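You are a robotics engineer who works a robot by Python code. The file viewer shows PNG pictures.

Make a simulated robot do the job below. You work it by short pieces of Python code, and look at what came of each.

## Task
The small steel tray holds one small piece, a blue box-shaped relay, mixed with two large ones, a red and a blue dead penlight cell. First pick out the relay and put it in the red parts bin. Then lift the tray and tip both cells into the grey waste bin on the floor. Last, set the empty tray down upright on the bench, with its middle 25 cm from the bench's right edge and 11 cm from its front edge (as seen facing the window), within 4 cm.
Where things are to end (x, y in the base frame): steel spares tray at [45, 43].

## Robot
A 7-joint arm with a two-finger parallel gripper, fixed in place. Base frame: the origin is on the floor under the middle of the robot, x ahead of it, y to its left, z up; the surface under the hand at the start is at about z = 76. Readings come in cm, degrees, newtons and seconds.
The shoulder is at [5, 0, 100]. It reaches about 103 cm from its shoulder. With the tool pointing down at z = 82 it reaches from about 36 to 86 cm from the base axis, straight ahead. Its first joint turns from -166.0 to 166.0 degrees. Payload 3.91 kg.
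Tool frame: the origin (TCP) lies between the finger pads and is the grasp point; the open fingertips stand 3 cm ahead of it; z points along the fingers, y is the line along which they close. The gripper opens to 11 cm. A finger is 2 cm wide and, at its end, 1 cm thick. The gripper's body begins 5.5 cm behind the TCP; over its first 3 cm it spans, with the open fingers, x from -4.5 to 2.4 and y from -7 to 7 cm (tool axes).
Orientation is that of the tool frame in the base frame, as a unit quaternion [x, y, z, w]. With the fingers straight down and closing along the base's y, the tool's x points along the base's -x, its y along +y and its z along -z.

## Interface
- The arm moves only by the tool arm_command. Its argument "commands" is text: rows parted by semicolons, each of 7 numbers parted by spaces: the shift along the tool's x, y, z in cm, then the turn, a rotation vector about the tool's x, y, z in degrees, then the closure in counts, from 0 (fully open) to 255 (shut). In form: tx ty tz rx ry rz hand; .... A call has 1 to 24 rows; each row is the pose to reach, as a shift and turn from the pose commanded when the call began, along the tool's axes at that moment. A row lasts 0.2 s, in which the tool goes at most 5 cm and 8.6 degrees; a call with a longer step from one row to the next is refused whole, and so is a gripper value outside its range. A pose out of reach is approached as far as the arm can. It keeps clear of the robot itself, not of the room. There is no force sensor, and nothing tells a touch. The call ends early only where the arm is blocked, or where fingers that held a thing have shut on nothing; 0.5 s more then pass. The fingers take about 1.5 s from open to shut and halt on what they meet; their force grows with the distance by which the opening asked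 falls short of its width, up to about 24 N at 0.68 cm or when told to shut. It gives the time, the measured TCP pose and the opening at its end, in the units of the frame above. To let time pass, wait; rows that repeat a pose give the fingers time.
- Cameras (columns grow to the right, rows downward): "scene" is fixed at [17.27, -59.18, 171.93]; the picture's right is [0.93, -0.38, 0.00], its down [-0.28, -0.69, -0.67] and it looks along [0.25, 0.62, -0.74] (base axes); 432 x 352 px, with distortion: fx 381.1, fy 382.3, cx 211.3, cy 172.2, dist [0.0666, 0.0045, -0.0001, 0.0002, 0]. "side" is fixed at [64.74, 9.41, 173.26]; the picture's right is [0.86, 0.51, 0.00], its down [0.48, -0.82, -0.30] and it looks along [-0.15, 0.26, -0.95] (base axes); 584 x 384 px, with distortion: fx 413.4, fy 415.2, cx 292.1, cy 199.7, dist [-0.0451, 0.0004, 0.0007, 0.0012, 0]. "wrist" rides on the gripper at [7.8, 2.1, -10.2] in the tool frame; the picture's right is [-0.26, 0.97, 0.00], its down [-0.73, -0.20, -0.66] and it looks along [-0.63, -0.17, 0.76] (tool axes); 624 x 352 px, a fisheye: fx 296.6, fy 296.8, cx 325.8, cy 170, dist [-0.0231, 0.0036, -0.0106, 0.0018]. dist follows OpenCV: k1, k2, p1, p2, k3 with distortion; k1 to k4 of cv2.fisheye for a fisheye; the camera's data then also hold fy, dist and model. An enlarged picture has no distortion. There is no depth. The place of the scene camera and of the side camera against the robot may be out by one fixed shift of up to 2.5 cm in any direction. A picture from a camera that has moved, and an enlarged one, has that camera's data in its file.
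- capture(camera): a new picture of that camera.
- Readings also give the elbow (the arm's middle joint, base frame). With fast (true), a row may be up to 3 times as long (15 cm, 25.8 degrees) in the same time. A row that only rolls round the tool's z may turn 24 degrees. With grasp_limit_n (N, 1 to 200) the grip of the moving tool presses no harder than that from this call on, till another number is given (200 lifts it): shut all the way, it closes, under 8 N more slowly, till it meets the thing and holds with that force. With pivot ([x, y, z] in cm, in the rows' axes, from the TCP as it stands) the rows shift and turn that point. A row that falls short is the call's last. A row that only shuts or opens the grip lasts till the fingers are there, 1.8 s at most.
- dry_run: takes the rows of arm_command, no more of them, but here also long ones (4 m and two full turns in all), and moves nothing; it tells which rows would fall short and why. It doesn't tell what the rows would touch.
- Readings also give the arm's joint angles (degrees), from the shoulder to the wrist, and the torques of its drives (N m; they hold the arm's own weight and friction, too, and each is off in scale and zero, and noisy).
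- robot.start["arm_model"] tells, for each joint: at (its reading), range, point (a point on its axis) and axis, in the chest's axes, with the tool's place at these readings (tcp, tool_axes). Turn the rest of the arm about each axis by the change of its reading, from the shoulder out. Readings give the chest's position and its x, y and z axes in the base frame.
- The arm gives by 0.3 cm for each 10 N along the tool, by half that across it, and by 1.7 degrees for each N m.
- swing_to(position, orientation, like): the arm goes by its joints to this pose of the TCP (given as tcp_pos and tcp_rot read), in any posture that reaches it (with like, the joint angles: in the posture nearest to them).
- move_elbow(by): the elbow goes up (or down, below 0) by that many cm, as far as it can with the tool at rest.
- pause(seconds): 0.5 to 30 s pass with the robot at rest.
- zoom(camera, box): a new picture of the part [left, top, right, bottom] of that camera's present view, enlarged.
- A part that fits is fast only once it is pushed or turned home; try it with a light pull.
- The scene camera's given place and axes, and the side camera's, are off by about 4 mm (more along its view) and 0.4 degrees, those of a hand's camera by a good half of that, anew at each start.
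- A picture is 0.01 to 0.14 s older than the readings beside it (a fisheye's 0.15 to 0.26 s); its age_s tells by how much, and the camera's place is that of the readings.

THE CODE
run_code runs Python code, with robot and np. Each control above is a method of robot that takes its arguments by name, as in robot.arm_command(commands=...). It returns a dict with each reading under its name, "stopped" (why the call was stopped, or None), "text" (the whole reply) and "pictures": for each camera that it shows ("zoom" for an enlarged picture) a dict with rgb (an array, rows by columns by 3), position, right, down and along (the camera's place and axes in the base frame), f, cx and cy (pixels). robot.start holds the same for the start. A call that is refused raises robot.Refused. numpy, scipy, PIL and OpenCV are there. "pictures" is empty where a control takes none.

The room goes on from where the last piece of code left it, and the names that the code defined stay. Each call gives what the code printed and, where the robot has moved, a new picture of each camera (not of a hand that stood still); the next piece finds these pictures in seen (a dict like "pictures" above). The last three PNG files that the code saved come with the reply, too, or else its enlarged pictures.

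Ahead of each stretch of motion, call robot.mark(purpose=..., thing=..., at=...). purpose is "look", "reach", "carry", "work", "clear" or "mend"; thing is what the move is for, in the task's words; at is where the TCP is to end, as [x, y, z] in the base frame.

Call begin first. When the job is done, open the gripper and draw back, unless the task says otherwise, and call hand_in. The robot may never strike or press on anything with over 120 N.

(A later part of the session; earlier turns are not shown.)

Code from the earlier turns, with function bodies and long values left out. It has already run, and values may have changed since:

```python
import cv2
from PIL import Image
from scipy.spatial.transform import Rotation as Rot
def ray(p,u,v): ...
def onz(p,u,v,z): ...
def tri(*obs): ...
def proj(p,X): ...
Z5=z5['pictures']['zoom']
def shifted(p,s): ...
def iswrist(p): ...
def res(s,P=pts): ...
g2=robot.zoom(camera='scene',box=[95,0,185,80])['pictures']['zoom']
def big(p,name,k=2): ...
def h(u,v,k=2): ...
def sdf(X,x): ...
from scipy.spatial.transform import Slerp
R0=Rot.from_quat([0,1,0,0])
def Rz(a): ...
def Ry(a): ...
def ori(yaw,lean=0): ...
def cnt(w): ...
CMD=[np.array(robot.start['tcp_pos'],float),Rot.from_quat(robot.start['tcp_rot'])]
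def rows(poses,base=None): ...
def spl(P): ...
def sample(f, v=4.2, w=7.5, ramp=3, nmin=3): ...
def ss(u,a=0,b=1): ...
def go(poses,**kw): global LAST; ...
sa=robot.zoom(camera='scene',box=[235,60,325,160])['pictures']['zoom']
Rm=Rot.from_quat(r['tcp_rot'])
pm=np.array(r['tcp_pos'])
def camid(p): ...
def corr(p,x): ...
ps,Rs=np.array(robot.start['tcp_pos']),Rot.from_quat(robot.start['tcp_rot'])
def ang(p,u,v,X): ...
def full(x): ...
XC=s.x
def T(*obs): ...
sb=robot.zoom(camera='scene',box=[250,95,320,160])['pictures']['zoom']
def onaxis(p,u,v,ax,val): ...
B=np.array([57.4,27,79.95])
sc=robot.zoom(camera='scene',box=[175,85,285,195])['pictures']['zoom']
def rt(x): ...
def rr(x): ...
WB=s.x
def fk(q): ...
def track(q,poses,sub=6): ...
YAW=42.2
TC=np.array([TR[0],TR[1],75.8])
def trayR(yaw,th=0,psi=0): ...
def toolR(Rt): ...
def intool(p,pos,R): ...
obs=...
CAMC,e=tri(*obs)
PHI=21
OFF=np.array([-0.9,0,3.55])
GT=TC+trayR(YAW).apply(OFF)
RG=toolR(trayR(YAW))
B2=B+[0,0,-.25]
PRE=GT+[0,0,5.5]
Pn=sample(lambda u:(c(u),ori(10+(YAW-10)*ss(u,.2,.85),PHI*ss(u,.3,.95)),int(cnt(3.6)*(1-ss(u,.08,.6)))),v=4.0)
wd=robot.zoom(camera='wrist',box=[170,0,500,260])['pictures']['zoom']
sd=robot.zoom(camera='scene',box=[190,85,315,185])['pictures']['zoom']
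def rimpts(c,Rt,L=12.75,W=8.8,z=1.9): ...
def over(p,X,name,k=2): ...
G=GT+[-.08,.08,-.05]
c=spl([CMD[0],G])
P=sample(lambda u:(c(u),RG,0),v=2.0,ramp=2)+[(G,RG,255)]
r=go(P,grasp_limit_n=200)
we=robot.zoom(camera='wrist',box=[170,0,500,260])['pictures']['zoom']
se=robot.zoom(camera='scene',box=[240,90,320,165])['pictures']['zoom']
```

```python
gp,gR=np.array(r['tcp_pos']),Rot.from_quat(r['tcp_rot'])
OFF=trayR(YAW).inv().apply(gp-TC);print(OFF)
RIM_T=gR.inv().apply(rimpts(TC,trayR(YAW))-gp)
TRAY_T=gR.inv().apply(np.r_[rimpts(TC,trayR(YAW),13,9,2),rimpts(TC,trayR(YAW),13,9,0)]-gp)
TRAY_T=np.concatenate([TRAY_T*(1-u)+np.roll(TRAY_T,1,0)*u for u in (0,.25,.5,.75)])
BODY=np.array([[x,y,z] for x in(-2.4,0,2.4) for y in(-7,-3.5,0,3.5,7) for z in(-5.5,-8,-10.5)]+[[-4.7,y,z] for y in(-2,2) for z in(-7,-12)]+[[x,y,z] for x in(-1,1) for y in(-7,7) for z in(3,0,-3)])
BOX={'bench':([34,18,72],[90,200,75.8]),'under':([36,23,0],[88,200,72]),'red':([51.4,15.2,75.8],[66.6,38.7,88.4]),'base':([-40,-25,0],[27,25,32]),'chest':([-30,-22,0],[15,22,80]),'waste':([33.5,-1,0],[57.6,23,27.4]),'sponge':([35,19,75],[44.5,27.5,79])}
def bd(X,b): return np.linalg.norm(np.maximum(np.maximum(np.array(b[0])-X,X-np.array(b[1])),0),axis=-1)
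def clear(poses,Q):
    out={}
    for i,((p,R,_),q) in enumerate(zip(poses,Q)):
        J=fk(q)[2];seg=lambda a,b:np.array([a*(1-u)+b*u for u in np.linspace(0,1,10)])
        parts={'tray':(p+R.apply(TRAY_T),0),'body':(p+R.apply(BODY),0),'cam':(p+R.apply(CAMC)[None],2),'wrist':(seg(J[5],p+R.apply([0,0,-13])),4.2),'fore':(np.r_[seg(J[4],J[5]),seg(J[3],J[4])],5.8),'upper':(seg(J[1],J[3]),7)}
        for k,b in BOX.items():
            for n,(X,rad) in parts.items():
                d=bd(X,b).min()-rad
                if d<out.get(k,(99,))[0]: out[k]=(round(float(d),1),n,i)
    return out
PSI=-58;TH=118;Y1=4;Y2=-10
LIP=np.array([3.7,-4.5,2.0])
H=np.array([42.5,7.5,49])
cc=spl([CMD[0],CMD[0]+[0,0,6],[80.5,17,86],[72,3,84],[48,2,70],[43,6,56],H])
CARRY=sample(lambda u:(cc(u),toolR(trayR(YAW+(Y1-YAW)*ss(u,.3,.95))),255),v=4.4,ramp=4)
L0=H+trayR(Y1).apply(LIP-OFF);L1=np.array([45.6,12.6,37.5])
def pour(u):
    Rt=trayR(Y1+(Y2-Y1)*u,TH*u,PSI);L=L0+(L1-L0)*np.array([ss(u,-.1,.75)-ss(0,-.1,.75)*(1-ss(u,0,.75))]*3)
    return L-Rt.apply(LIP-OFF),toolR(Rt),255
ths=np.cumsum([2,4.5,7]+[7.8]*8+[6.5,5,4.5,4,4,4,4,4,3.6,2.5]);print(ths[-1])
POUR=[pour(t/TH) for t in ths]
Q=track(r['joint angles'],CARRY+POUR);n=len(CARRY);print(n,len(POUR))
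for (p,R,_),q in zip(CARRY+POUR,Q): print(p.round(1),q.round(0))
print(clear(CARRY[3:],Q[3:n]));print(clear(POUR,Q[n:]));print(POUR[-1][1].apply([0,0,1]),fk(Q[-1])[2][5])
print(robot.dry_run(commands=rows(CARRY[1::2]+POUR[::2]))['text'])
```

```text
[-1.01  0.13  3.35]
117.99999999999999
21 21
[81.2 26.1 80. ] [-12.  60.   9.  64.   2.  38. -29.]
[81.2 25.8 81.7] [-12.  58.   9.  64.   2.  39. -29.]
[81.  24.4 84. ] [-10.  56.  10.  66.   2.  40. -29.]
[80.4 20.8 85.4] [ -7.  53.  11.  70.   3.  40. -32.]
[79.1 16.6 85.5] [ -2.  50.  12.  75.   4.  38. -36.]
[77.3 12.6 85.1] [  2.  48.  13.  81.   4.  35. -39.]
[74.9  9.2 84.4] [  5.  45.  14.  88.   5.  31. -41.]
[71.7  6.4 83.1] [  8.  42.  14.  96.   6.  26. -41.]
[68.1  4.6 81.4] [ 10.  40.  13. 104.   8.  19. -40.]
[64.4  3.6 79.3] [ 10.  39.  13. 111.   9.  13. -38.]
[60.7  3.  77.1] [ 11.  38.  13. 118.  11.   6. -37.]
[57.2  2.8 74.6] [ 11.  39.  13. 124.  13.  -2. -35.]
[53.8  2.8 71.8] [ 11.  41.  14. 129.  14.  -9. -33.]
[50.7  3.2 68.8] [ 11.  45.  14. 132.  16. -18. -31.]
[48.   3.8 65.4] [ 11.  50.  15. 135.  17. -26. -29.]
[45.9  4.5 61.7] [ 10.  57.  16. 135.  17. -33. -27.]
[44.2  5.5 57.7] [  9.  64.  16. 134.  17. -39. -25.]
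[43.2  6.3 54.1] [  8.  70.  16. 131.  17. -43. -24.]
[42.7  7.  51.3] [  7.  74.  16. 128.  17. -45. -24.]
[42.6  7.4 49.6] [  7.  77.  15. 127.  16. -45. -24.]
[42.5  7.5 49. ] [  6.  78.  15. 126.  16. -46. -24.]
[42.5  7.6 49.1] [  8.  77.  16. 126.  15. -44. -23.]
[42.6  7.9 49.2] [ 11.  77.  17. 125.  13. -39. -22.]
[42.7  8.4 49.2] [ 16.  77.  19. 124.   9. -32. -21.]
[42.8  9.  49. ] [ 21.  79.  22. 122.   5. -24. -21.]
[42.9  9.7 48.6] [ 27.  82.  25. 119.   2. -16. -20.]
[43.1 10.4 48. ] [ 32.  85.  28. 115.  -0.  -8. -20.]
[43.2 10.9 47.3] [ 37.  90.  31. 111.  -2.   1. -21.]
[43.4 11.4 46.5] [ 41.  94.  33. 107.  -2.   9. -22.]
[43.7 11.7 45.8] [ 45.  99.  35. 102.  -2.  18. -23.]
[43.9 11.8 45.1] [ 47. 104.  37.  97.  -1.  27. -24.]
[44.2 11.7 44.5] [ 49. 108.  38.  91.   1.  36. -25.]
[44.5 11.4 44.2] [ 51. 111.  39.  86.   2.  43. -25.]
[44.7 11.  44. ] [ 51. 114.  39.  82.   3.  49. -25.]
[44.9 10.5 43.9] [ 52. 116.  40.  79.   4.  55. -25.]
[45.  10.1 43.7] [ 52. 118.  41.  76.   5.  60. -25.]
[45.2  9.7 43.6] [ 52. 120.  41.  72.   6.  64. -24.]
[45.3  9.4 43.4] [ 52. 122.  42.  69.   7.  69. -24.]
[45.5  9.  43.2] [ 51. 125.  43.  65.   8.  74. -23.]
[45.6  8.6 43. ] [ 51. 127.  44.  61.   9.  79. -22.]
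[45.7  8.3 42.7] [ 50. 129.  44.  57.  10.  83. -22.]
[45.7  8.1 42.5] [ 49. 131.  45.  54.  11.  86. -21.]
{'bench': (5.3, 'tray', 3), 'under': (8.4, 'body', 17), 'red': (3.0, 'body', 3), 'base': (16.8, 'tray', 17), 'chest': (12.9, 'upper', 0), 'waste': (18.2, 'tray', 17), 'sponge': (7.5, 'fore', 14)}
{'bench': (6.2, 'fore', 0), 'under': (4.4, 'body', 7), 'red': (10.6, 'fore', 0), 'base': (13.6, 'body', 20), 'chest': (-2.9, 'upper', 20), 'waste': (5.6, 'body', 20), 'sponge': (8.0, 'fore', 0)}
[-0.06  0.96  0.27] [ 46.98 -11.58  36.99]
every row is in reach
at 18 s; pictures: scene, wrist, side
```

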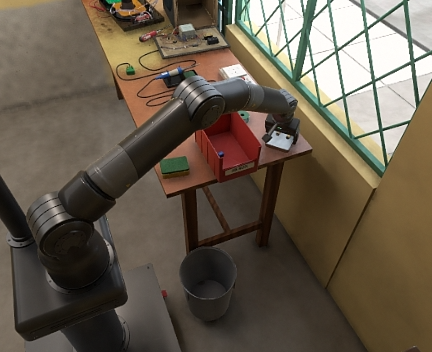

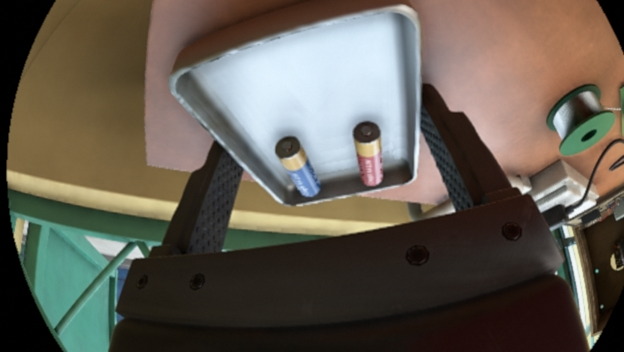

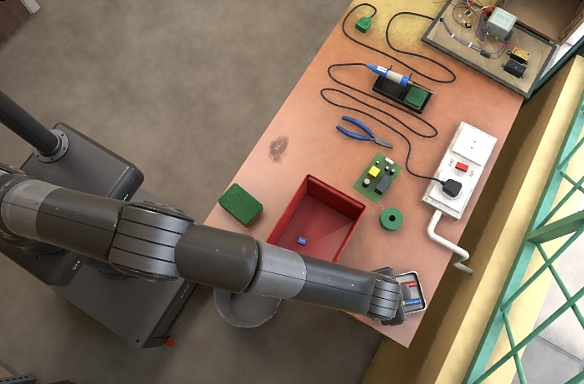

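```python
def plan(PSI,TH,Y1,Y2,zl,Hh=(42.5,7,50)):
    H=np.array(Hh,float)
    cc=spl([G,G+[0,0,6],[80.8,16,86],[72,2.5,84],[48,2,70],[H[0]+.5,H[1]-1.5,57],H])
    C=sample(lambda u:(cc(u),toolR(trayR(YAW+(Y1-YAW)*ss(u,.3,.97))),255),v=4.4,ramp=4)
    L0=H+trayR(Y1).apply(LIP-OFF);L1=np.array([45.6,12.6,zl])
    def pour(u):
        Rt=trayR(Y1+(Y2-Y1)*u,TH*u,PSI);k=np.sin(np.pi/2*min(u/.85,1))
        return L0+(L1-L0)*k-Rt.apply(LIP-OFF),toolR(Rt),255
    return C,[pour(t/118) for t in ths],pour
for a in [(-58,118,4,-10,40),(-58,118,-15,-15,40),(-58,118,-30,-30,40),(-58,118,-45,-30,40),(-50,119,-35,-35,40),(-50,119,-45,-45,40),(-58,118,-10,-40,40),(-58,118,-25,-25,42)]:
    C,Pp,_=plan(*a);Q=track(r['joint angles'],C+Pp)
    print(a,Q[len(C)-1].round(0),Q[-1].round(0),Pp[-1][1].apply([0,0,1]),fk(Q[-1])[2][5],np.abs(np.diff(Q,axis=0)).max().round(1));print('   ',clear((C+Pp)[3:],Q[3:]))
```

```text
(-58, 118, 4, -10, 40) [  8.  76.  16. 127.  16. -46. -25.] [ 52. 127.  44.  62.  13.  83. -21.] [-0.06  0.96  0.27] [ 46.98 -11.58  39.49] 8.8
    {'bench': (5.5, 'tray', 3), 'under': (4.2, 'body', 25), 'red': (3.5, 'body', 3), 'base': (14.5, 'body', 38), 'chest': (-2.2, 'upper', 38), 'waste': (8.1, 'body', 38), 'sponge': (7.7, 'fore', 15)}
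(-58, 118, -15, -15, 40) [ -0.  75.  13. 126.  26. -45.  -6.] [ 64. 134.  52.  65.  -2.  78. -14.] [0.02 0.96 0.27] [ 44.86 -11.6   39.49] 9.8
    {'bench': (3.7, 'fore', 16), 'under': (4.2, 'body', 24), 'red': (3.5, 'body', 3), 'base': (12.6, 'fore', 38), 'chest': (-6.7, 'upper', 37), 'waste': (8.1, 'body', 38), 'sponge': (5.3, 'fore', 17)}
(-58, 118, -30, -30, 40) [ -7.  74.  10. 125.  35. -41.   8.] [ 90. 147.  54.  75. -22.  68.  -6.] [0.27 0.92 0.27] [ 38.62 -10.59  39.49] 12.2
    {'bench': (1.8, 'fore', 17), 'under': (4.4, 'tray', 24), 'red': (3.5, 'body', 3), 'base': (6.9, 'fore', 38), 'chest': (-7.0, 'upper', 31), 'waste': (8.1, 'body', 38), 'sponge': (3.1, 'fore', 17)}
(-58, 118, -45, -30, 40) [-15.  73.   5. 123.  44. -34.  20.] [101. 155.  58.  75. -38.  73.   3.] [0.27 0.92 0.27] [ 38.62 -10.59  39.49] 27.4
    {'bench': (0.0, 'fore', 18), 'under': (3.8, 'cam', 20), 'red': (3.0, 'fore', 18), 'base': (6.3, 'fore', 39), 'chest': (-7.0, 'upper', 30), 'waste': (8.1, 'body', 39), 'sponge': (1.0, 'fore', 18)}
(-50, 119, -35, -35, 40) [-10.  74.   8. 124.  38. -39.  12.] [ 78. 141.  55.  72. -14.  69.  -2.] [0.19 0.95 0.25] [ 41.39 -11.25  39.95] 10.7
    {'bench': (1.2, 'fore', 18), 'under': (4.3, 'tray', 25), 'red': (3.4, 'body', 3), 'base': (9.5, 'fore', 39), 'chest': (-7.0, 'upper', 34), 'waste': (8.7, 'body', 39), 'sponge': (2.4, 'fore', 18)}
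(-50, 119, -45, -45, 40) [-15.  73.   5. 123.  44. -34.  20.] [ 99. 150.  53.  78. -28.  65.   4.] [0.35 0.9  0.25] [ 37.32 -10.16  39.95] 14.0
    {'bench': (0.0, 'fore', 18), 'under': (3.7, 'cam', 20), 'red': (3.0, 'fore', 18), 'base': (6.3, 'fore', 39), 'chest': (-7.0, 'upper', 31), 'waste': (8.7, 'body', 39), 'sponge': (1.0, 'fore', 18)}
(-58, 118, -10, -40, 40) [  2.  76.  14. 127.  24. -46. -11.] [ 92. 143.  45.  80.  -6.  59. -20.] [0.43 0.86 0.27] [34.7  -9.03 39.49] 8.2
    {'bench': (4.3, 'fore', 16), 'under': (4.1, 'body', 24), 'red': (3.5, 'body', 3), 'base': (4.9, 'fore', 38), 'chest': (-7.0, 'upper', 33), 'waste': (8.1, 'body', 38), 'sponge': (5.9, 'fore', 16)}
(-58, 118, -25, -25, 42) [ -5.  74.  11. 125.  32. -43.   3.] [ 82. 140.  53.  76. -14.  68.  -8.] [0.19 0.94 0.27] [ 40.67 -11.11  41.49] 10.5
    {'bench': (2.5, 'fore', 17), 'under': (4.4, 'body', 24), 'red': (3.5, 'body', 3), 'base': (10.0, 'fore', 38), 'chest': (-7.0, 'upper', 34), 'waste': (10.1, 'body', 38), 'sponge': (3.8, 'fore', 17)}
at 18 s; pictures: none, as the robot has not moved
```

```python
for a in [(-58,118,42,-10,40),(-58,118,42,-25,40),(-58,118,42,-35,40),(-50,119,42,-25,40),(-50,119,42,-35,40),(-50,119,30,-30,40),(-45,120,42,-40,40),(-50,119,42,-35,41.5)]:
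    C,Pp,_=plan(*a,Hh=(42,6.5,50));Q=track(r['joint angles'],C+Pp)
    print(a,Q[len(C)-1].round(0),Q[-1].round(0),Pp[-1][1].apply([0,0,1]),fk(Q[-1])[2][5],np.abs(np.diff(Q,axis=0)).max().round(1));print('   ',clear((C+Pp)[3:],Q[3:]))
```

```text
(-58, 118, 42, -10, 40) [ 20.  77.  19. 126.   0. -34. -60.] [ 41. 121.  30.  62.  32.  87. -32.] [-0.06  0.96  0.27] [ 46.98 -11.58  39.49] 9.2
    {'bench': (5.5, 'tray', 3), 'under': (3.4, 'tray', 26), 'red': (3.5, 'body', 4), 'base': (14.5, 'body', 38), 'chest': (1.3, 'upper', 38), 'waste': (8.1, 'body', 38), 'sponge': (10.8, 'body', 11)}
(-58, 118, 42, -25, 40) [ 20.  77.  19. 126.   0. -34. -60.] [ 53. 123.  33.  72.  34.  75. -38.] [0.19 0.94 0.27] [ 40.67 -11.11  39.49] 8.6
    {'bench': (5.5, 'tray', 3), 'under': (3.6, 'tray', 25), 'red': (3.5, 'body', 4), 'base': (9.8, 'fore', 38), 'chest': (-1.7, 'upper', 38), 'waste': (8.1, 'body', 38), 'sponge': (10.8, 'body', 11)}
(-58, 118, 42, -35, 40) [ 20.  77.  19. 126.   0. -34. -60.] [ 62. 126.  34.  77.  34.  68. -43.] [0.35 0.9  0.27] [36.63 -9.89 39.49] 8.2
    {'bench': (5.5, 'tray', 3), 'under': (3.7, 'body', 25), 'red': (3.5, 'body', 4), 'base': (6.4, 'fore', 38), 'chest': (-5.0, 'upper', 38), 'waste': (8.1, 'body', 38), 'sponge': (10.8, 'body', 11)}
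(-50, 119, 42, -25, 40) [ 20.  77.  19. 126.   0. -34. -60.] [ 41. 119.  28.  65.  39.  84. -29.] [0.02 0.97 0.25] [ 45.6  -11.62  39.95] 9.4
    {'bench': (5.5, 'tray', 3), 'under': (3.2, 'tray', 26), 'red': (3.5, 'body', 4), 'base': (14.3, 'body', 38), 'chest': (1.8, 'upper', 38), 'waste': (8.7, 'body', 38), 'sponge': (10.8, 'body', 11)}
(-50, 119, 42, -35, 40) [ 20.  77.  19. 126.   0. -34. -60.] [ 49. 120.  29.  72.  40.  77. -34.] [0.19 0.95 0.25] [ 41.39 -11.25  39.95] 9.1
    {'bench': (5.5, 'tray', 3), 'under': (3.2, 'body', 25), 'red': (3.5, 'body', 4), 'base': (10.6, 'fore', 38), 'chest': (0.2, 'upper', 38), 'waste': (8.7, 'body', 38), 'sponge': (10.7, 'fore', 21)}
(-50, 119, 30, -30, 40) [ 18.  77.  18. 127.   4. -39. -50.] [ 48. 121.  32.  69.  34.  79. -29.] [0.11 0.96 0.25] [ 43.49 -11.53  39.95] 9.2
    {'bench': (5.5, 'tray', 3), 'under': (3.5, 'body', 25), 'red': (3.5, 'body', 3), 'base': (12.5, 'fore', 38), 'chest': (0.3, 'upper', 38), 'waste': (8.7, 'body', 38), 'sponge': (10.1, 'body', 12)}
(-45, 120, 42, -40, 40) [ 20.  77.  19. 126.   0. -34. -60.] [ 45. 119.  27.  70.  44.  80. -30.] [0.17 0.95 0.25] [ 42.42 -11.41  39.98] 9.5
    {'bench': (5.5, 'tray', 3), 'under': (2.8, 'body', 25), 'red': (3.5, 'body', 4), 'base': (11.6, 'fore', 38), 'chest': (1.3, 'upper', 38), 'waste': (9.0, 'body', 38), 'sponge': (10.0, 'fore', 21)}
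(-50, 119, 42, -35, 41.5) [ 20.  77.  19. 126.   0. -34. -60.] [ 50. 118.  29.  75.  41.  76. -34.] [0.19 0.95 0.25] [ 41.39 -11.25  41.45] 9.1
    {'bench': (5.5, 'tray', 3), 'under': (3.2, 'body', 25), 'red': (3.5, 'body', 4), 'base': (11.4, 'fore', 38), 'chest': (0.8, 'upper', 38), 'waste': (10.2, 'body', 38), 'sponge': (10.5, 'fore', 21)}
at 18 s; pictures: none, as the robot has not moved
```

```python
print('back leg foot',onaxis(Z5,377,63,2,0),onaxis(Z5,401,55,2,0),onaxis(Z5,361,45,2,0))
PSI,TH,Y1,Y2=-50,119,38,-24
H=np.array([42,6.5,50.]);L1=np.array([45.6,12.5,40.3])
CARRY,_,_=plan(PSI,TH,Y1,Y2,40.3,Hh=H)
L0=H+trayR(Y1).apply(LIP-OFF)
def pour(u):
    ky=1-(1-u)**1.35
    Rt=trayR(Y1+(Y2-Y1)*ky,TH*u,PSI);k=1-(1-min(u/.9,1))**1.3
    return L0+(L1-L0)*k-Rt.apply(LIP-OFF),toolR(Rt),255
us=np.linspace(0,1,301);Qs=[pour(u)[1] for u in us];cum=np.r_[0,np.cumsum([np.degrees((a.inv()*b).magnitude()) for a,b in zip(Qs,Qs[1:])])]
st=np.array([2.5,5.5]+[8]*10+[7,6,5,4.5,4,4,4,4,4,3.5,2.5]);print(cum[-1],st.sum())
POUR=[pour(float(np.interp(s,cum,us))) for s in np.cumsum(st)/st.sum()*cum[-1]]
Q=track(r['joint angles'],CARRY+POUR);n=len(CARRY);print(n,len(POUR))
LT=(Ry(-PHI)*R0).inv().apply(LIP-OFF)
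for (p,R,_),q in zip(CARRY+POUR,Q): print(p.round(1),(p+R.apply(LT)).round(1),q.round(0))
print(clear(CARRY[1:],Q[1:n]));print(clear(POUR,Q[n:]))
print(robot.dry_run(commands=rows(CARRY[::-2][::-1]+POUR[::2]))['text'])
```

```text
back leg foot [80.88 26.21  0.  ] [84.76 26.07  0.  ] [80.09 29.82  0.  ]
135.03152079445263 136.5
21 23
[81.2 26.1 80. ] [87.8 25.9 78.6] [-12.  60.   9.  64.   2.  38. -29.]
[81.2 25.8 81.7] [87.8 25.6 80.3] [-12.  58.   9.  64.   2.  39. -29.]
[81.1 24.3 84. ] [87.7 24.  82.6] [-10.  56.  10.  66.   2.  40. -30.]
[80.5 20.7 85.3] [87.1 20.4 84. ] [ -7.  53.  11.  69.   3.  40. -32.]
[79.5 16.5 85.5] [86.1 16.2 84.1] [ -2.  51.  12.  74.   4.  38. -36.]
[77.8 12.5 85.2] [84.4 12.2 83.9] [  2.  48.  13.  80.   4.  36. -40.]
[75.4  8.9 84.5] [82.   8.6 83.2] [  6.  46.  15.  87.   5.  32. -43.]
[72.3  6.2 83.3] [78.9  5.9 81.9] [ 10.  43.  16.  94.   6.  28. -46.]
[68.7  4.4 81.6] [75.3  4.  80.3] [ 14.  41.  18. 101.   6.  23. -49.]
[65.   3.3 79.6] [71.5  2.9 78.3] [ 17.  40.  19. 108.   7.  18. -51.]
[61.2  2.7 77.4] [67.8  2.3 76.1] [ 19.  40.  21. 115.   7.  12. -52.]
[57.6  2.5 75. ] [64.2  2.  73.7] [ 22.  41.  22. 121.   7.   5. -53.]
[54.2  2.5 72.4] [60.8  2.  71. ] [ 23.  43.  23. 126.   7.  -1. -54.]
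[51.   2.8 69.4] [57.5  2.2 68.1] [ 24.  46.  23. 130.   6.  -8. -55.]
[48.1  3.2 66.2] [54.7  2.6 64.8] [ 24.  51.  22. 133.   5. -15. -55.]
[45.7  3.9 62.6] [52.3  3.2 61.2] [ 23.  57.  22. 134.   4. -22. -55.]
[43.9  4.6 58.7] [50.5  3.9 57.4] [ 22.  63.  20. 133.   3. -28. -56.]
[42.8  5.4 55. ] [49.3  4.7 53.7] [ 21.  69.  20. 131.   3. -32. -56.]
[42.3  6.  52.3] [48.8  5.3 51. ] [ 20.  74.  19. 129.   2. -35. -56.]
[42.1  6.4 50.6] [48.6  5.6 49.3] [ 20.  76.  19. 127.   2. -35. -57.]
[42.   6.5 50. ] [48.6  5.8 48.6] [ 19.  77.  19. 127.   2. -36. -57.]
[42.   6.8 50. ] [48.5  5.9 48.4] [ 19.  77.  19. 126.   3. -34. -56.]
[42.   7.5 50.1] [48.3  6.3 48. ] [ 19.  76.  20. 125.   7. -28. -54.]
[42.2  8.4 50.2] [48.1  6.8 47.4] [ 18.  75.  20. 123.  11. -21. -51.]
[42.4  9.2 50.2] [47.9  7.3 46.7] [ 18.  75.  21. 120.  15. -13. -49.]
[42.7  9.9 50.2] [47.7  7.8 46.1] [ 19.  76.  21. 118.  18.  -6. -46.]
[43.1 10.5 50.2] [47.4  8.3 45.5] [ 20.  77.  22. 115.  20.   2. -44.]
[43.5 10.9 50.1] [47.2  8.8 44.9] [ 21.  78.  22. 112.  22.   9. -42.]
[44.  11.2 50. ] [47.   9.3 44.3] [ 23.  80.  23. 108.  24.  16. -40.]
[44.4 11.4 49.8] [46.8  9.7 43.7] [ 26.  82.  24. 105.  26.  22. -39.]
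[44.8 11.4 49.5] [46.6 10.2 43.2] [ 28.  85.  24. 102.  27.  28. -38.]
[45.1 11.3 49.2] [46.4 10.6 42.6] [ 30.  89.  25.  98.  28.  35. -36.]
[45.4 11.1 48.8] [46.2 11.  42.1] [ 33.  92.  26.  95.  29.  41. -36.]
[45.6 10.9 48.4] [46.1 11.4 41.7] [ 35.  96.  26.  91.  30.  46. -35.]
[45.8 10.6 48. ] [46.  11.7 41.3] [ 37.  99.  26.  88.  31.  51. -34.]
[45.9 10.4 47.6] [45.9 11.9 41.1] [ 38. 101.  27.  86.  32.  55. -34.]
[45.9 10.1 47.3] [45.8 12.1 40.8] [ 39. 104.  27.  83.  32.  59. -33.]
[46.   9.9 46.9] [45.7 12.2 40.6] [ 40. 106.  27.  81.  33.  62. -32.]
[46.   9.6 46.6] [45.7 12.4 40.5] [ 41. 108.  28.  78.  33.  66. -32.]
[46.   9.4 46.3] [45.6 12.5 40.3] [ 41. 111.  28.  76.  34.  70. -31.]
[46.1  9.  46.1] [45.6 12.5 40.3] [ 42. 113.  28.  73.  34.  73. -30.]
[46.1  8.7 45.8] [45.6 12.5 40.3] [ 43. 115.  29.  70.  35.  77. -29.]
[46.2  8.3 45.6] [45.6 12.5 40.3] [ 43. 118.  29.  67.  35.  81. -28.]
[46.2  8.1 45.4] [45.6 12.5 40.3] [ 43. 119.  30.  65.  35.  84. -27.]
{'bench': (2.5, 'tray', 0), 'under': (6.3, 'tray', 0), 'red': (2.1, 'cam', 0), 'base': (16.9, 'tray', 19), 'chest': (12.9, 'upper', 0), 'waste': (19.2, 'tray', 19), 'sponge': (10.5, 'body', 13)}
{'bench': (9.1, 'fore', 3), 'under': (4.3, 'body', 8), 'red': (10.0, 'fore', 4), 'base': (14.6, 'body', 22), 'chest': (1.5, 'upper', 22), 'waste': (9.0, 'body', 22), 'sponge': (10.8, 'fore', 3)}
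every row is in reach
at 18 s; pictures: scene, wrist, side
```

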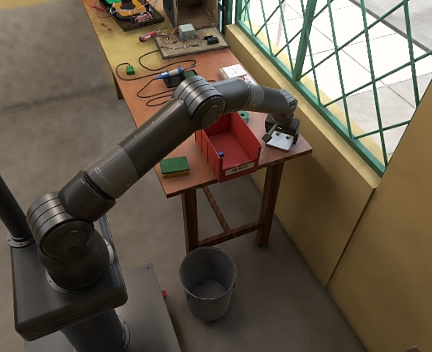

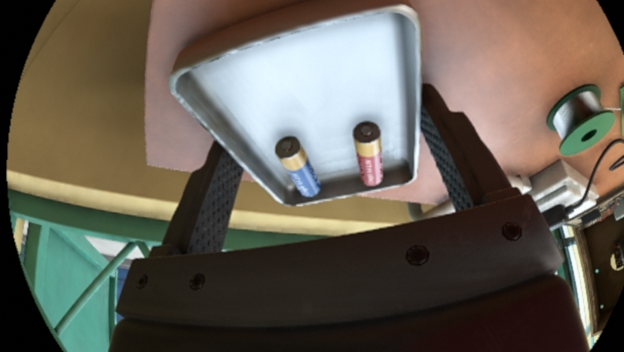

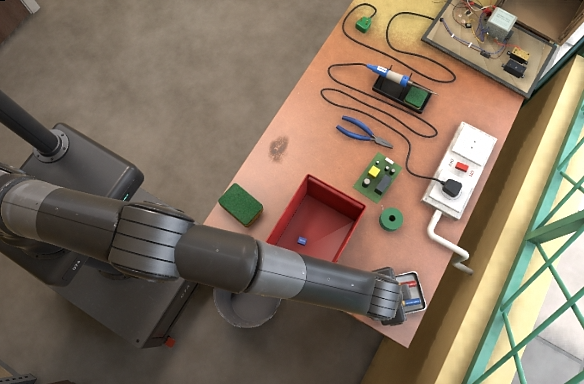

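```python
robot.mark(purpose='carry',thing='steel tray with both cells to the grey waste bin',at=list(H))
r=go(CARRY)
def circ(z=WB[2],rad=WB[3]): return np.array([[WB[0]+rad*np.cos(a),WB[1]+rad*np.sin(a),z] for a in np.linspace(0,2*np.pi,60)])
wf=robot.zoom(camera='wrist',box=[170,0,500,260])['pictures']['zoom']
sf=robot.zoom(camera='scene',box=[140,190,290,335])['pictures']['zoom']
over(wf,np.array(r['tcp_pos'])+Rot.from_quat(r['tcp_rot']).apply(RIM_T),'a.png',1);over(sf,circ(),'b.png')
```

```text
t: 22.8
tcp_pos: [41.91, 6.52, 50.0]
tcp_rot: [-0.321, 0.929, 0.06, 0.173]
width: 8.93
joint angles: [20.4, 77.7, 19.3, 126.8, 2.3, -36.0, -58.3]
joint torques: [-0.56, -22.75, 4.42, 3.95, -0.43, -0.32, -0.1]
elbow: [44.7, -13.38, 105.34]
joints allow a turn about the tool's z of: [310.0, -240.0]
chest position: [0.04, 0.05, 99.92]
chest axes: [[1.0, -0.0002, -0.0001], [0.0002, 1.0, -0.0001], [0.0001, 0.0001, 1.0]]
stopped None err [-0.09  0.02  0.  ] [ 0.08 -0.07  0.13]
at 23 s; pictures: scene, wrist, side, a.png, b.png
```

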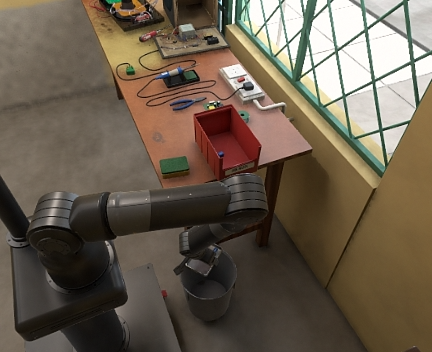

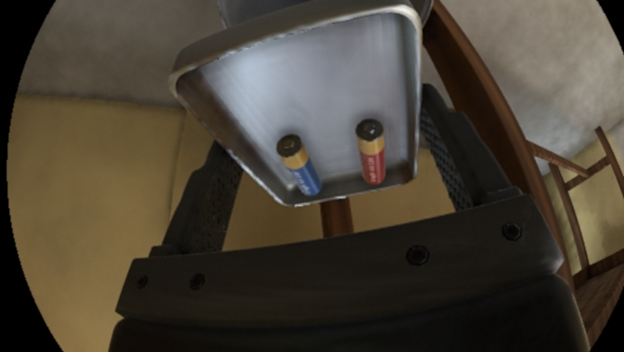

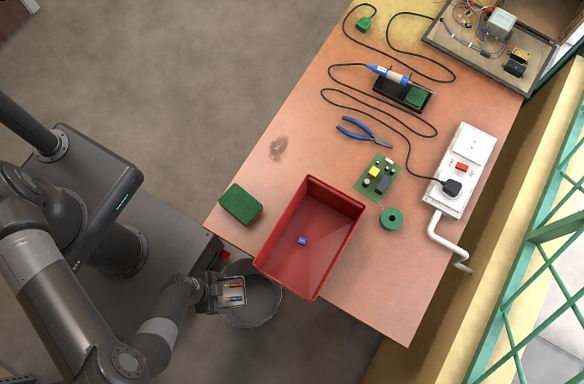

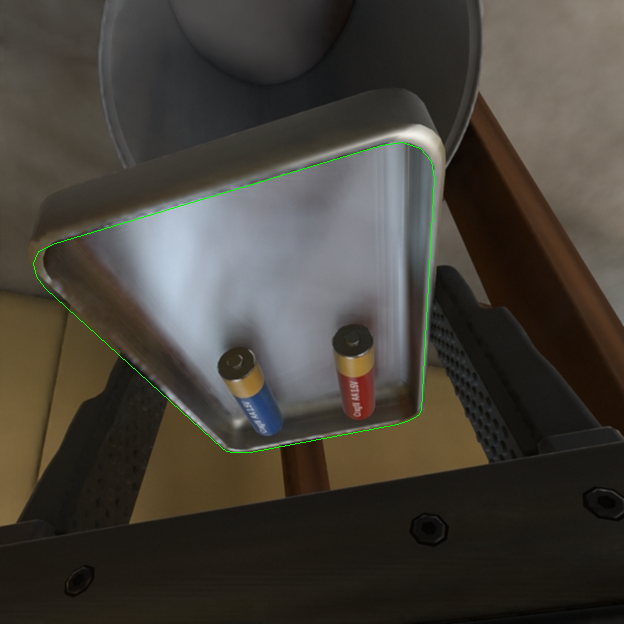

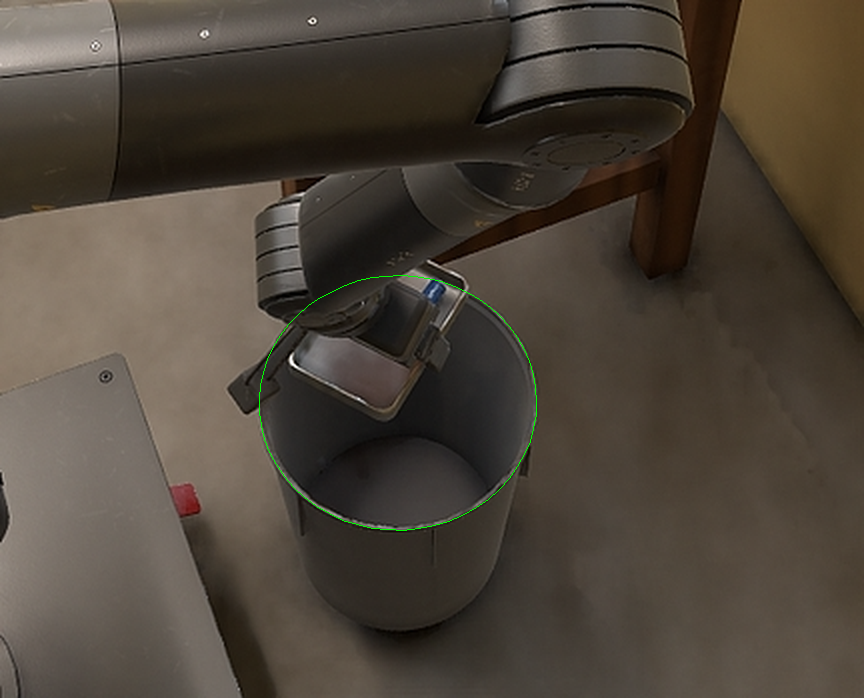

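```python
rad=[np.hypot(*(onz(corr(wf,XC),u,v,WB[2])[:2]-WB[:2])) for u,v in[(101,10),(102,90),(124,160),(483,40),(472,115),(450,162)]];print(np.array(rad))
assert np.abs(np.array(rad)-WB[3]).max()<1.5
d=robot.dry_run(commands=rows(POUR))['text'];print(d);assert d.startswith('every row')
robot.mark(purpose='work',thing='tip both cells from the steel tray into the grey waste bin',at=list(POUR[-1][0]))
r=go(POUR)
sg=robot.zoom(camera='scene',box=[150,215,280,335])['pictures']['zoom']
dg=robot.zoom(camera='side',box=[195,245,305,340])['pictures']['zoom']
wg=robot.zoom(camera='wrist',box=[170,0,500,260])['pictures']['zoom']
big(sg,'a.png');big(dg,'b.png');over(wg,np.array(r['tcp_pos'])+Rot.from_quat(r['tcp_rot']).apply(RIM_T),'c.png',1)
```

```text
[11.73 11.6  11.59 11.74 11.96 12.01]
every row is in reach
t: 27.9
tcp_pos: [45.97, 8.1, 45.31]
tcp_rot: [0.242, 0.559, 0.731, -0.307]
width: 8.93
joint angles: [39.6, 118.2, 26.5, 64.7, 40.2, 85.9, -29.2]
joint torques: [0.79, -23.18, 4.86, 0.92, 0.21, 1.67, -0.13]
elbow: [33.36, -20.88, 77.42]
joints allow a turn about the tool's z of: [210.0, -140.0]
chest position: [0.04, 0.05, 99.92]
chest axes: [[1.0, -0.0002, -0.0001], [0.0002, 1.0, 0.0], [0.0001, 0.0, 1.0]]
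stopped None err [-0.22 -0.03 -0.08] [ 0.39 -0.01 -0.15]
at 28 s; pictures: scene, wrist, side, a.png, b.png, c.png
```

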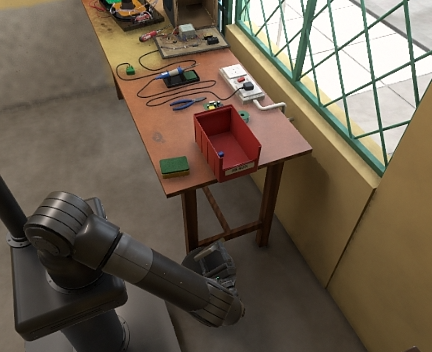

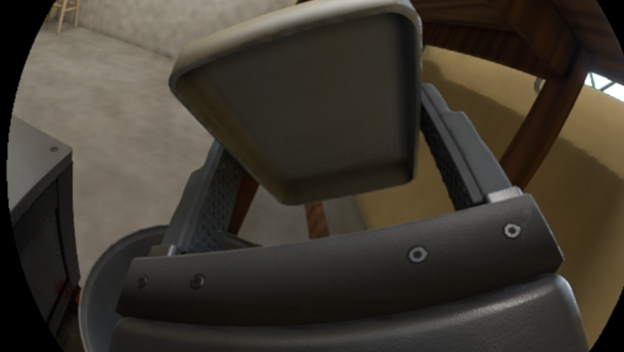

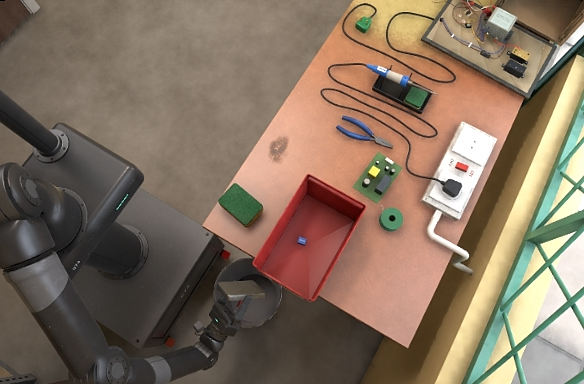

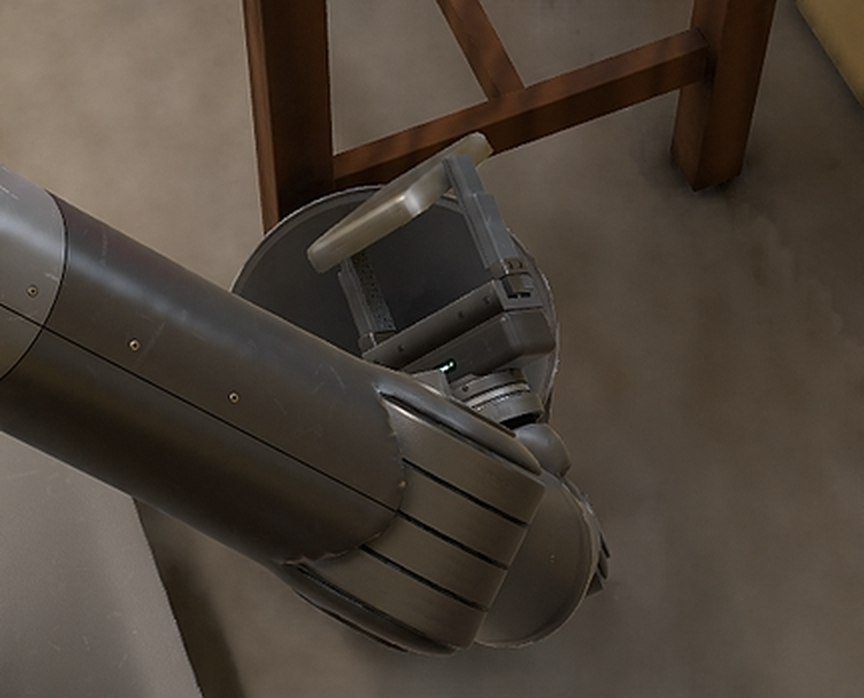

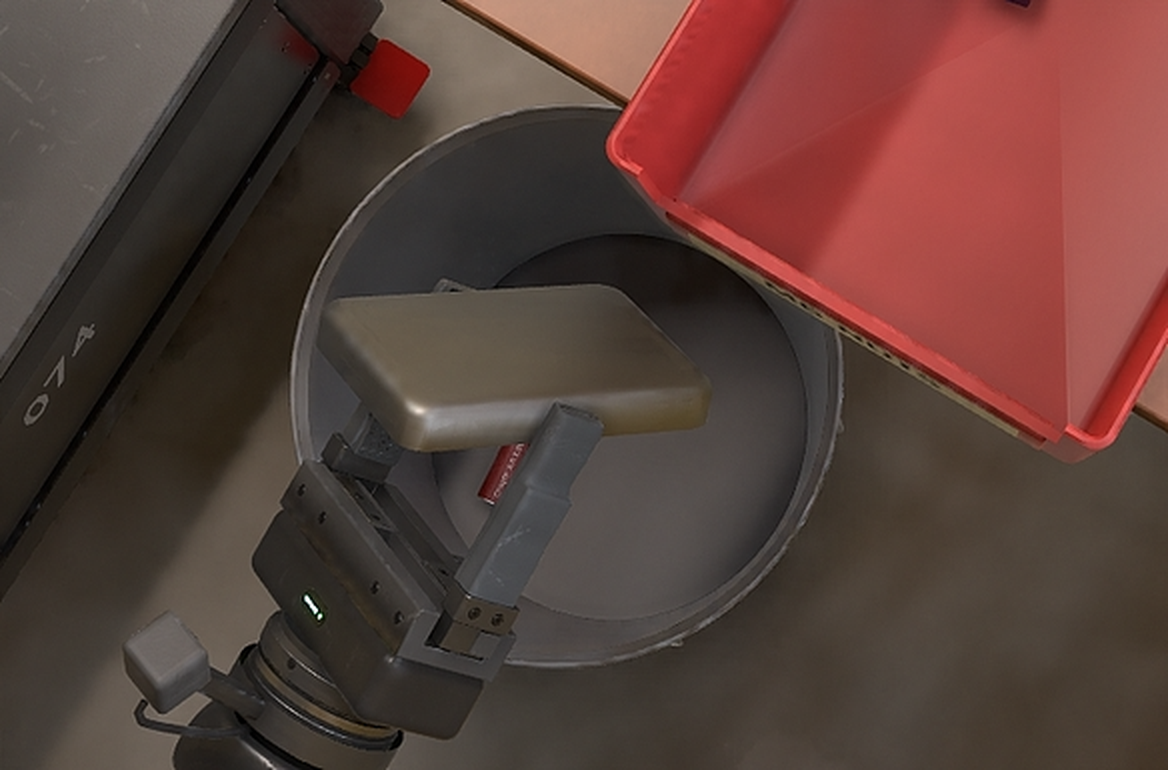

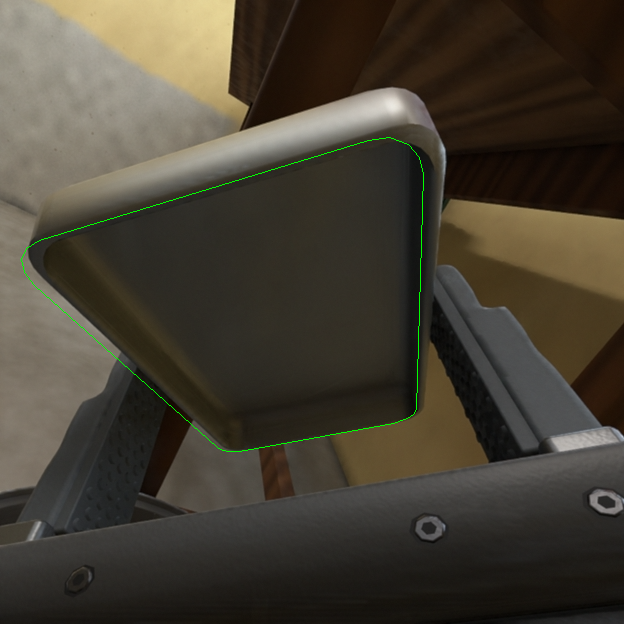

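```python
YF=30;TF=np.array([44.7,43.3,75.8]);F=TF+trayR(YF).apply(OFF);print(F)
cb=spl([CMD[0],[46,5,56],[46.5,2,72],[46,2.5,90],[43,16,97],[42,34,97],[F[0]-.3,F[1]+.4,93],F])
sl=Slerp([0,1],Rot.concatenate([CMD[1],toolR(trayR(YF))]))
def back(u):
    k=min(u/.36,1);k=1-(1-k)**1.5
    return cb(u),sl(k),255
BACK=sample(back,v=4.4,w=8,ramp=3.5)
Q=track(r['joint angles'],BACK);print(len(BACK))
for (p,R,_),q in zip(BACK,Q): print(p.round(1),round(np.degrees((R*BACK[-1][1].inv()).magnitude())),q.round(0))
print(clear(BACK[:-5],Q[:-5]));print(clear(BACK[-5:],Q[-5:]))
print(robot.dry_run(commands=rows(BACK[::-2][::-1]))['text'])
```

```text
[43.76 42.9  79.15]
33
[46.2  8.  45.8] 125 [ 40. 117.  26.  67.  40.  85. -30.]
[46.2  7.7 46.9] 121 [ 40. 114.  26.  70.  39.  82. -32.]
[46.1  7.2 48.6] 116 [ 41. 109.  25.  75.  38.  78. -36.]
[46.1  6.6 50.8] 108 [ 41. 103.  25.  82.  36.  72. -39.]
[46.1  6.  53.1] 100 [ 41.  97.  25.  88.  35.  66. -43.]
[46.1  5.5 55.3] 92 [ 41.  91.  25.  94.  33.  60. -46.]
[46.1  5.  57.5] 85 [ 42.  85.  25.  99.  32.  54. -48.]
[46.2  4.5 59.7] 77 [ 41.  79.  26. 104.  32.  49. -51.]
[46.2  4.1 61.9] 69 [ 41.  74.  27. 109.  31.  43. -52.]
[46.2  3.7 64.1] 61 [ 41.  68.  27. 114.  30.  38. -54.]
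[46.2  3.4 66.2] 54 [ 41.  63.  28. 118.  29.  32. -56.]
[46.3  3.1 68.5] 46 [ 40.  57.  29. 122.  29.  27. -57.]
[46.3  2.9 70.7] 38 [ 40.  51.  30. 126.  28.  22. -58.]
[46.3  2.7 73.1] 31 [ 39.  46.  31. 129.  27.  17. -58.]
[46.3  2.5 75.6] 23 [ 37.  40.  32. 133.  27.  13. -58.]
[46.2  2.5 78.2] 15 [ 36.  33.  32. 136.  26.   9. -58.]
[46.2  2.7 81.2] 7 [ 33.  26.  31. 139.  26.   6. -58.]
[45.9  3.4 85. ] 0 [ 27.  18.  28. 141.  25.   6. -55.]
[45.5  5.1 88.9] 0 [ 22.  10.  26. 141.  24.  12. -50.]
[44.8  7.9 91.9] 0 [ 16.   5.  24. 140.  20.  17. -41.]
[44.1 11.5 94.1] 0 [ 11.   2.  25. 139.  15.  20. -30.]
[43.5 15.4 95.5] 0 [  7.   1.  27. 137.   8.  21. -17.]
[43.  19.6 96.3] 0 [  3.   2.  30. 135.   1.  22.  -4.]
[42.7 23.8 96.7] 0 [ -2.   4.  32. 132.  -8.  24.  10.]
[42.5 28.1 96.6] 0 [ -8.   7.  32. 129. -17.  25.  23.]
[42.5 32.3 96.2] 0 [-15.  11.  31. 125. -24.  27.  33.]
[42.7 36.4 95.2] 0 [-21.  16.  29. 121. -30.  28.  42.]
[43.1 39.9 92.8] 0 [-27.  21.  25. 117. -35.  28.  49.]
[43.4 41.9 89.1] 0 [-32.  26.  21. 116. -41.  25.  55.]
[43.6 42.7 85. ] 0 [-37.  31.  16. 115. -46.  21.  61.]
[43.7 42.9 81.8] 0 [-41.  34.  12. 115. -50.  18.  65.]
[43.7 42.9 79.9] 0 [-43.  36.   9. 115. -52.  15.  68.]
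[43.8 42.9 79.2] 0 [-44.  37.   7. 115. -53.  14.  69.]
{'bench': (7.7, 'body', 12), 'under': (7.7, 'tray', 0), 'red': (1.3, 'tray', 27), 'base': (15.0, 'body', 0), 'chest': (2.7, 'upper', 0), 'waste': (9.5, 'body', 0), 'sponge': (8.9, 'body', 13)}
{'bench': (0.0, 'tray', 4), 'under': (3.8, 'tray', 4), 'red': (2.4, 'body', 3), 'base': (47.5, 'tray', 4), 'chest': (12.9, 'upper', 0), 'waste': (50.2, 'tray', 4), 'sponge': (8.5, 'body', 4)}
every row is in reach
at 28 s; pictures: scene, wrist, side
```

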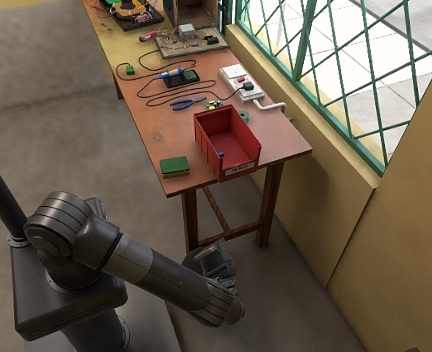

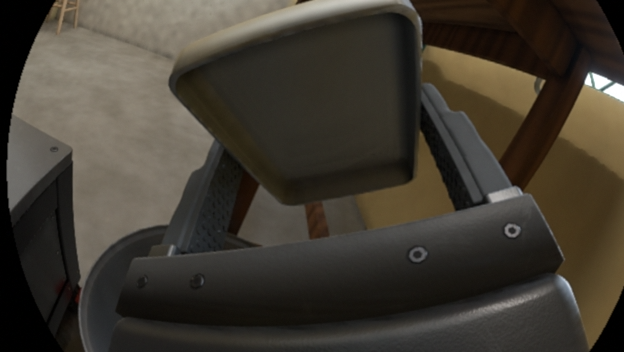

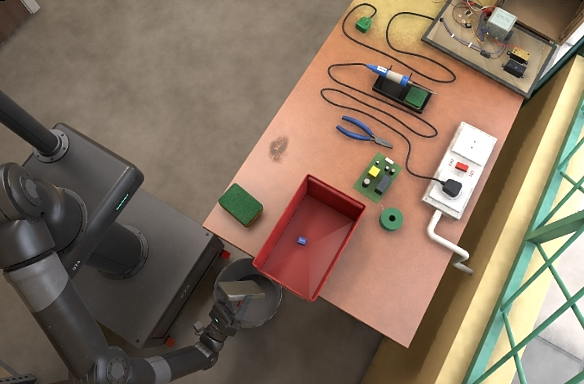

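```python
YF=33;F=TF+trayR(YF).apply(OFF);RF=toolR(trayR(YF))
M=np.array([47.5,14,96.])
cb=spl([CMD[0],[46,5,56],[47.5,1.5,72],[49,1,91],M])
sl=Slerp([0,1],Rot.concatenate([CMD[1],RF]))
BA=sample(lambda u:(cb(u),sl(1-(1-min(u/.85,1))**1.4),255),v=4.4,w=8,ramp=3)
cd=spl([M,[45.5,30,98],[42.8,44,97],[F[0]-.4,F[1]+.6,88],F])
BB=sample(lambda u:(cd(u),RF,255),v=4.0,ramp=3)
BB=BB[:-1]+[(F+[0,0,.25],RF,255),(F,RF,255)]
Q=track(r['joint angles'],BA+BB);print(len(BA),len(BB))
for (p,R,_),q in zip(BA+BB,Q): print(p.round(1),round(np.degrees((R*RF.inv()).magnitude())),q.round(0))
print(clear(BA,Q[:len(BA)]));print(clear(BB,Q[len(BA):]))
print(robot.dry_run(commands=rows((BA+BB)[::-2][::-1]))['text'])
```

```text
22 15
[46.2  8.  45.9] 125 [ 40. 116.  26.  67.  40.  84. -30.]
[46.2  7.6 47.1] 121 [ 40. 113.  26.  71.  39.  81. -33.]
[46.2  7.1 49.1] 115 [ 41. 108.  25.  77.  37.  77. -37.]
[46.2  6.4 51.4] 107 [ 41. 101.  25.  83.  35.  71. -40.]
[46.2  5.8 53.7] 99 [ 41.  95.  25.  89.  34.  65. -44.]
[46.3  5.3 55.9] 91 [ 41.  90.  25.  94.  33.  60. -46.]
[46.4  4.7 58.2] 84 [ 41.  84.  25. 100.  32.  54. -49.]
[46.5  4.2 60.4] 76 [ 41.  78.  26. 104.  31.  49. -51.]
[46.7  3.8 62.7] 68 [ 41.  72.  27. 109.  30.  44. -53.]
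[46.9  3.4 65.1] 60 [ 41.  67.  28. 113.  29.  39. -54.]
[47.1  3.  67.5] 52 [ 40.  61.  28. 117.  28.  34. -56.]
[47.3  2.6 70. ] 45 [ 40.  55.  29. 121.  27.  29. -56.]
[47.5  2.3 72.7] 37 [ 39.  49.  30. 124.  26.  25. -57.]
[47.7  2.  75.6] 29 [ 38.  42.  31. 128.  25.  22. -57.]
[48.   1.8 78.7] 21 [ 37.  35.  31. 130.  24.  19. -57.]
[48.2  2.  82.1] 14 [ 35.  28.  31. 133.  23.  16. -56.]
[48.3  3.  86. ] 6 [ 31.  20.  30. 135.  22.  15. -54.]
[48.3  5.  89.8] 0 [ 24.  13.  28. 136.  19.  16. -48.]
[48.1  8.  92.8] 0 [ 19.   8.  27. 135.  16.  20. -41.]
[47.8 11.2 94.7] 0 [ 15.   6.  27. 133.  13.  22. -33.]
[47.6 13.2 95.7] 0 [ 12.   5.  27. 132.  10.  23. -27.]
[47.5 14.  96. ] 0 [ 11.   5.  27. 132.   9.  24. -25.]
[47.4 14.8 96.1] 0 [ 10.   5.  27. 132.   8.  24. -23.]
[47.1 16.8 96.3] 0 [  7.   5.  28. 131.   5.  24. -17.]
[46.7 20.2 96.7] 0 [  2.   6.  28. 130.  -0.  24.  -8.]
[46.2 24.  97. ] 0 [ -3.   8.  28. 127.  -6.  25.   3.]
[45.6 27.9 97.2] 0 [ -9.   9.  27. 125. -12.  26.  12.]
[45.  31.8 97.2] 0 [-15.  12.  27. 122. -17.  28.  21.]
[44.4 35.6 96.8] 0 [-21.  15.  25. 119. -22.  29.  29.]
[43.8 39.3 95.7] 0 [-27.  18.  24. 116. -26.  29.  36.]
[43.4 42.1 93. ] 0 [-32.  22.  21. 114. -31.  28.  42.]
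[43.4 43.1 89.3] 0 [-36.  26.  17. 114. -35.  24.  48.]
[43.5 43.2 85.4] 0 [-40.  30.  13. 115. -39.  20.  52.]
[43.7 43.  82. ] 0 [-43.  33.   8. 115. -42.  15.  56.]
[43.7 42.9 79.9] 0 [-46.  35.   5. 115. -44.  13.  58.]
[43.8 42.9 79.4] 0 [-46.  36.   4. 115. -44.  12.  59.]
[43.8 42.9 79.2] 0 [-47.  36.   4. 115. -44.  12.  59.]
{'bench': (7.9, 'tray', 12), 'under': (7.8, 'tray', 0), 'red': (1.0, 'tray', 18), 'base': (15.0, 'body', 0), 'chest': (2.8, 'upper', 0), 'waste': (9.6, 'body', 0), 'sponge': (9.5, 'body', 12)}
{'bench': (0.0, 'tray', 14), 'under': (3.8, 'tray', 14), 'red': (2.1, 'body', 13), 'base': (47.5, 'tray', 14), 'chest': (12.9, 'upper', 0), 'waste': (50.2, 'tray', 14), 'sponge': (8.4, 'body', 14)}
every row is in reach
at 28 s; pictures: scene, wrist, side
```

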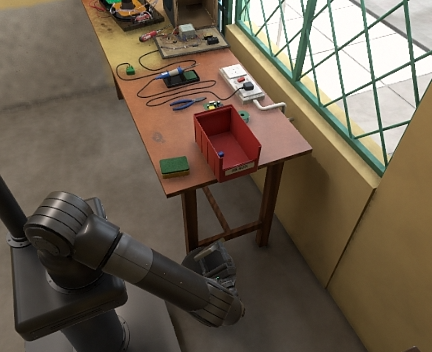

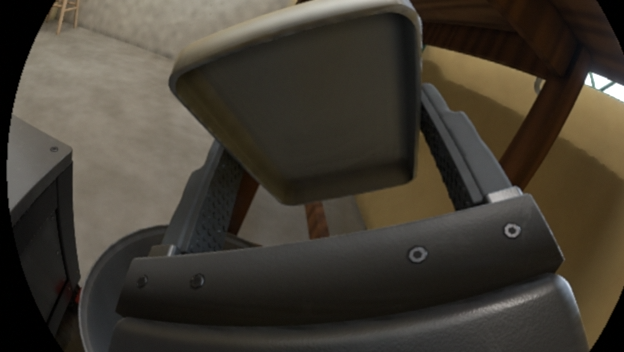

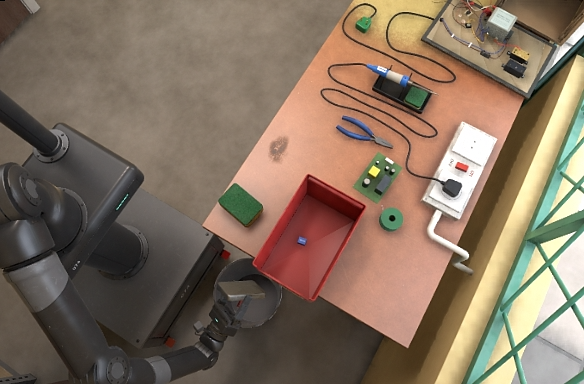

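```python
YF=30;TF=np.array([44.5,43.5,75.8]);F=TF+trayR(YF).apply(OFF);RF=toolR(trayR(YF))
M=np.array([46.5,8.5,96.])
cb=spl([CMD[0],[46,5,56],[47,1.5,72],[47.5,1,90],M])
sl=Slerp([0,1],Rot.concatenate([CMD[1],RF]))
BA=sample(lambda u:(cb(u),sl(1-(1-min(u/.88,1))**1.4),255),v=4.4,w=8,ramp=3)
cd=spl([M,[44.5,26,99],[42.3,45,97],[F[0]-.5,F[1]+.7,88],F])
BB=sample(lambda u:(cd(u),RF,255),v=4.2,ramp=3)
BB=BB[:-1]+[(F+[0,0,.25],RF,255),(F,RF,255)]
Q=track(r['joint angles'],BA+BB);print(len(BA),len(BB),Q.max(0),Q.min(0))
ca,cb_=clear(BA,Q[:len(BA)]),clear(BB,Q[len(BA):]);print(ca);print(cb_)
d=robot.dry_run(commands=rows((BA+BB)[::-2][::-1]))['text'];print(d)
assert ca['red'][0]>3 and d.startswith('every row')
robot.mark(purpose='carry',thing='empty steel tray to its place on the bench',at=list(F))
r=go(BA)
sh=robot.zoom(camera='scene',box=[170,240,250,325])['pictures']['zoom']
wh=robot.zoom(camera='wrist',box=[170,0,500,260])['pictures']['zoom']
big(sh,'a.png');over(wh,np.array(r['tcp_pos'])+Rot.from_quat(r['tcp_rot']).apply(RIM_T),'c.png',1)
```

```text
21 16 [ 41.66 116.44  36.29 137.63  39.75  84.38  73.  ] [-42.29   1.87  10.26  66.82 -56.84  15.05 -56.39]
{'bench': (8.1, 'body', 10), 'under': (7.8, 'tray', 0), 'red': (2.8, 'tray', 18), 'base': (15.0, 'body', 0), 'chest': (2.8, 'upper', 0), 'waste': (9.6, 'body', 0), 'sponge': (9.5, 'body', 12)}
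{'bench': (0.0, 'tray', 15), 'under': (3.8, 'tray', 15), 'red': (2.6, 'body', 13), 'base': (47.5, 'tray', 15), 'chest': (12.9, 'upper', 0), 'waste': (50.3, 'tray', 15), 'sponge': (8.7, 'body', 15)}
every row is in reach
Traceback (most recent call last):
  File "code28", line 13, in <module>
    assert ca['red'][0]>3 and d.startswith('every row')
           ^^^^^^^^^^^^^^^^^^^^^^^^^^^^^^^^^^^^^^^^^^^^
AssertionError
at 28 s; pictures: scene, wrist, side
```

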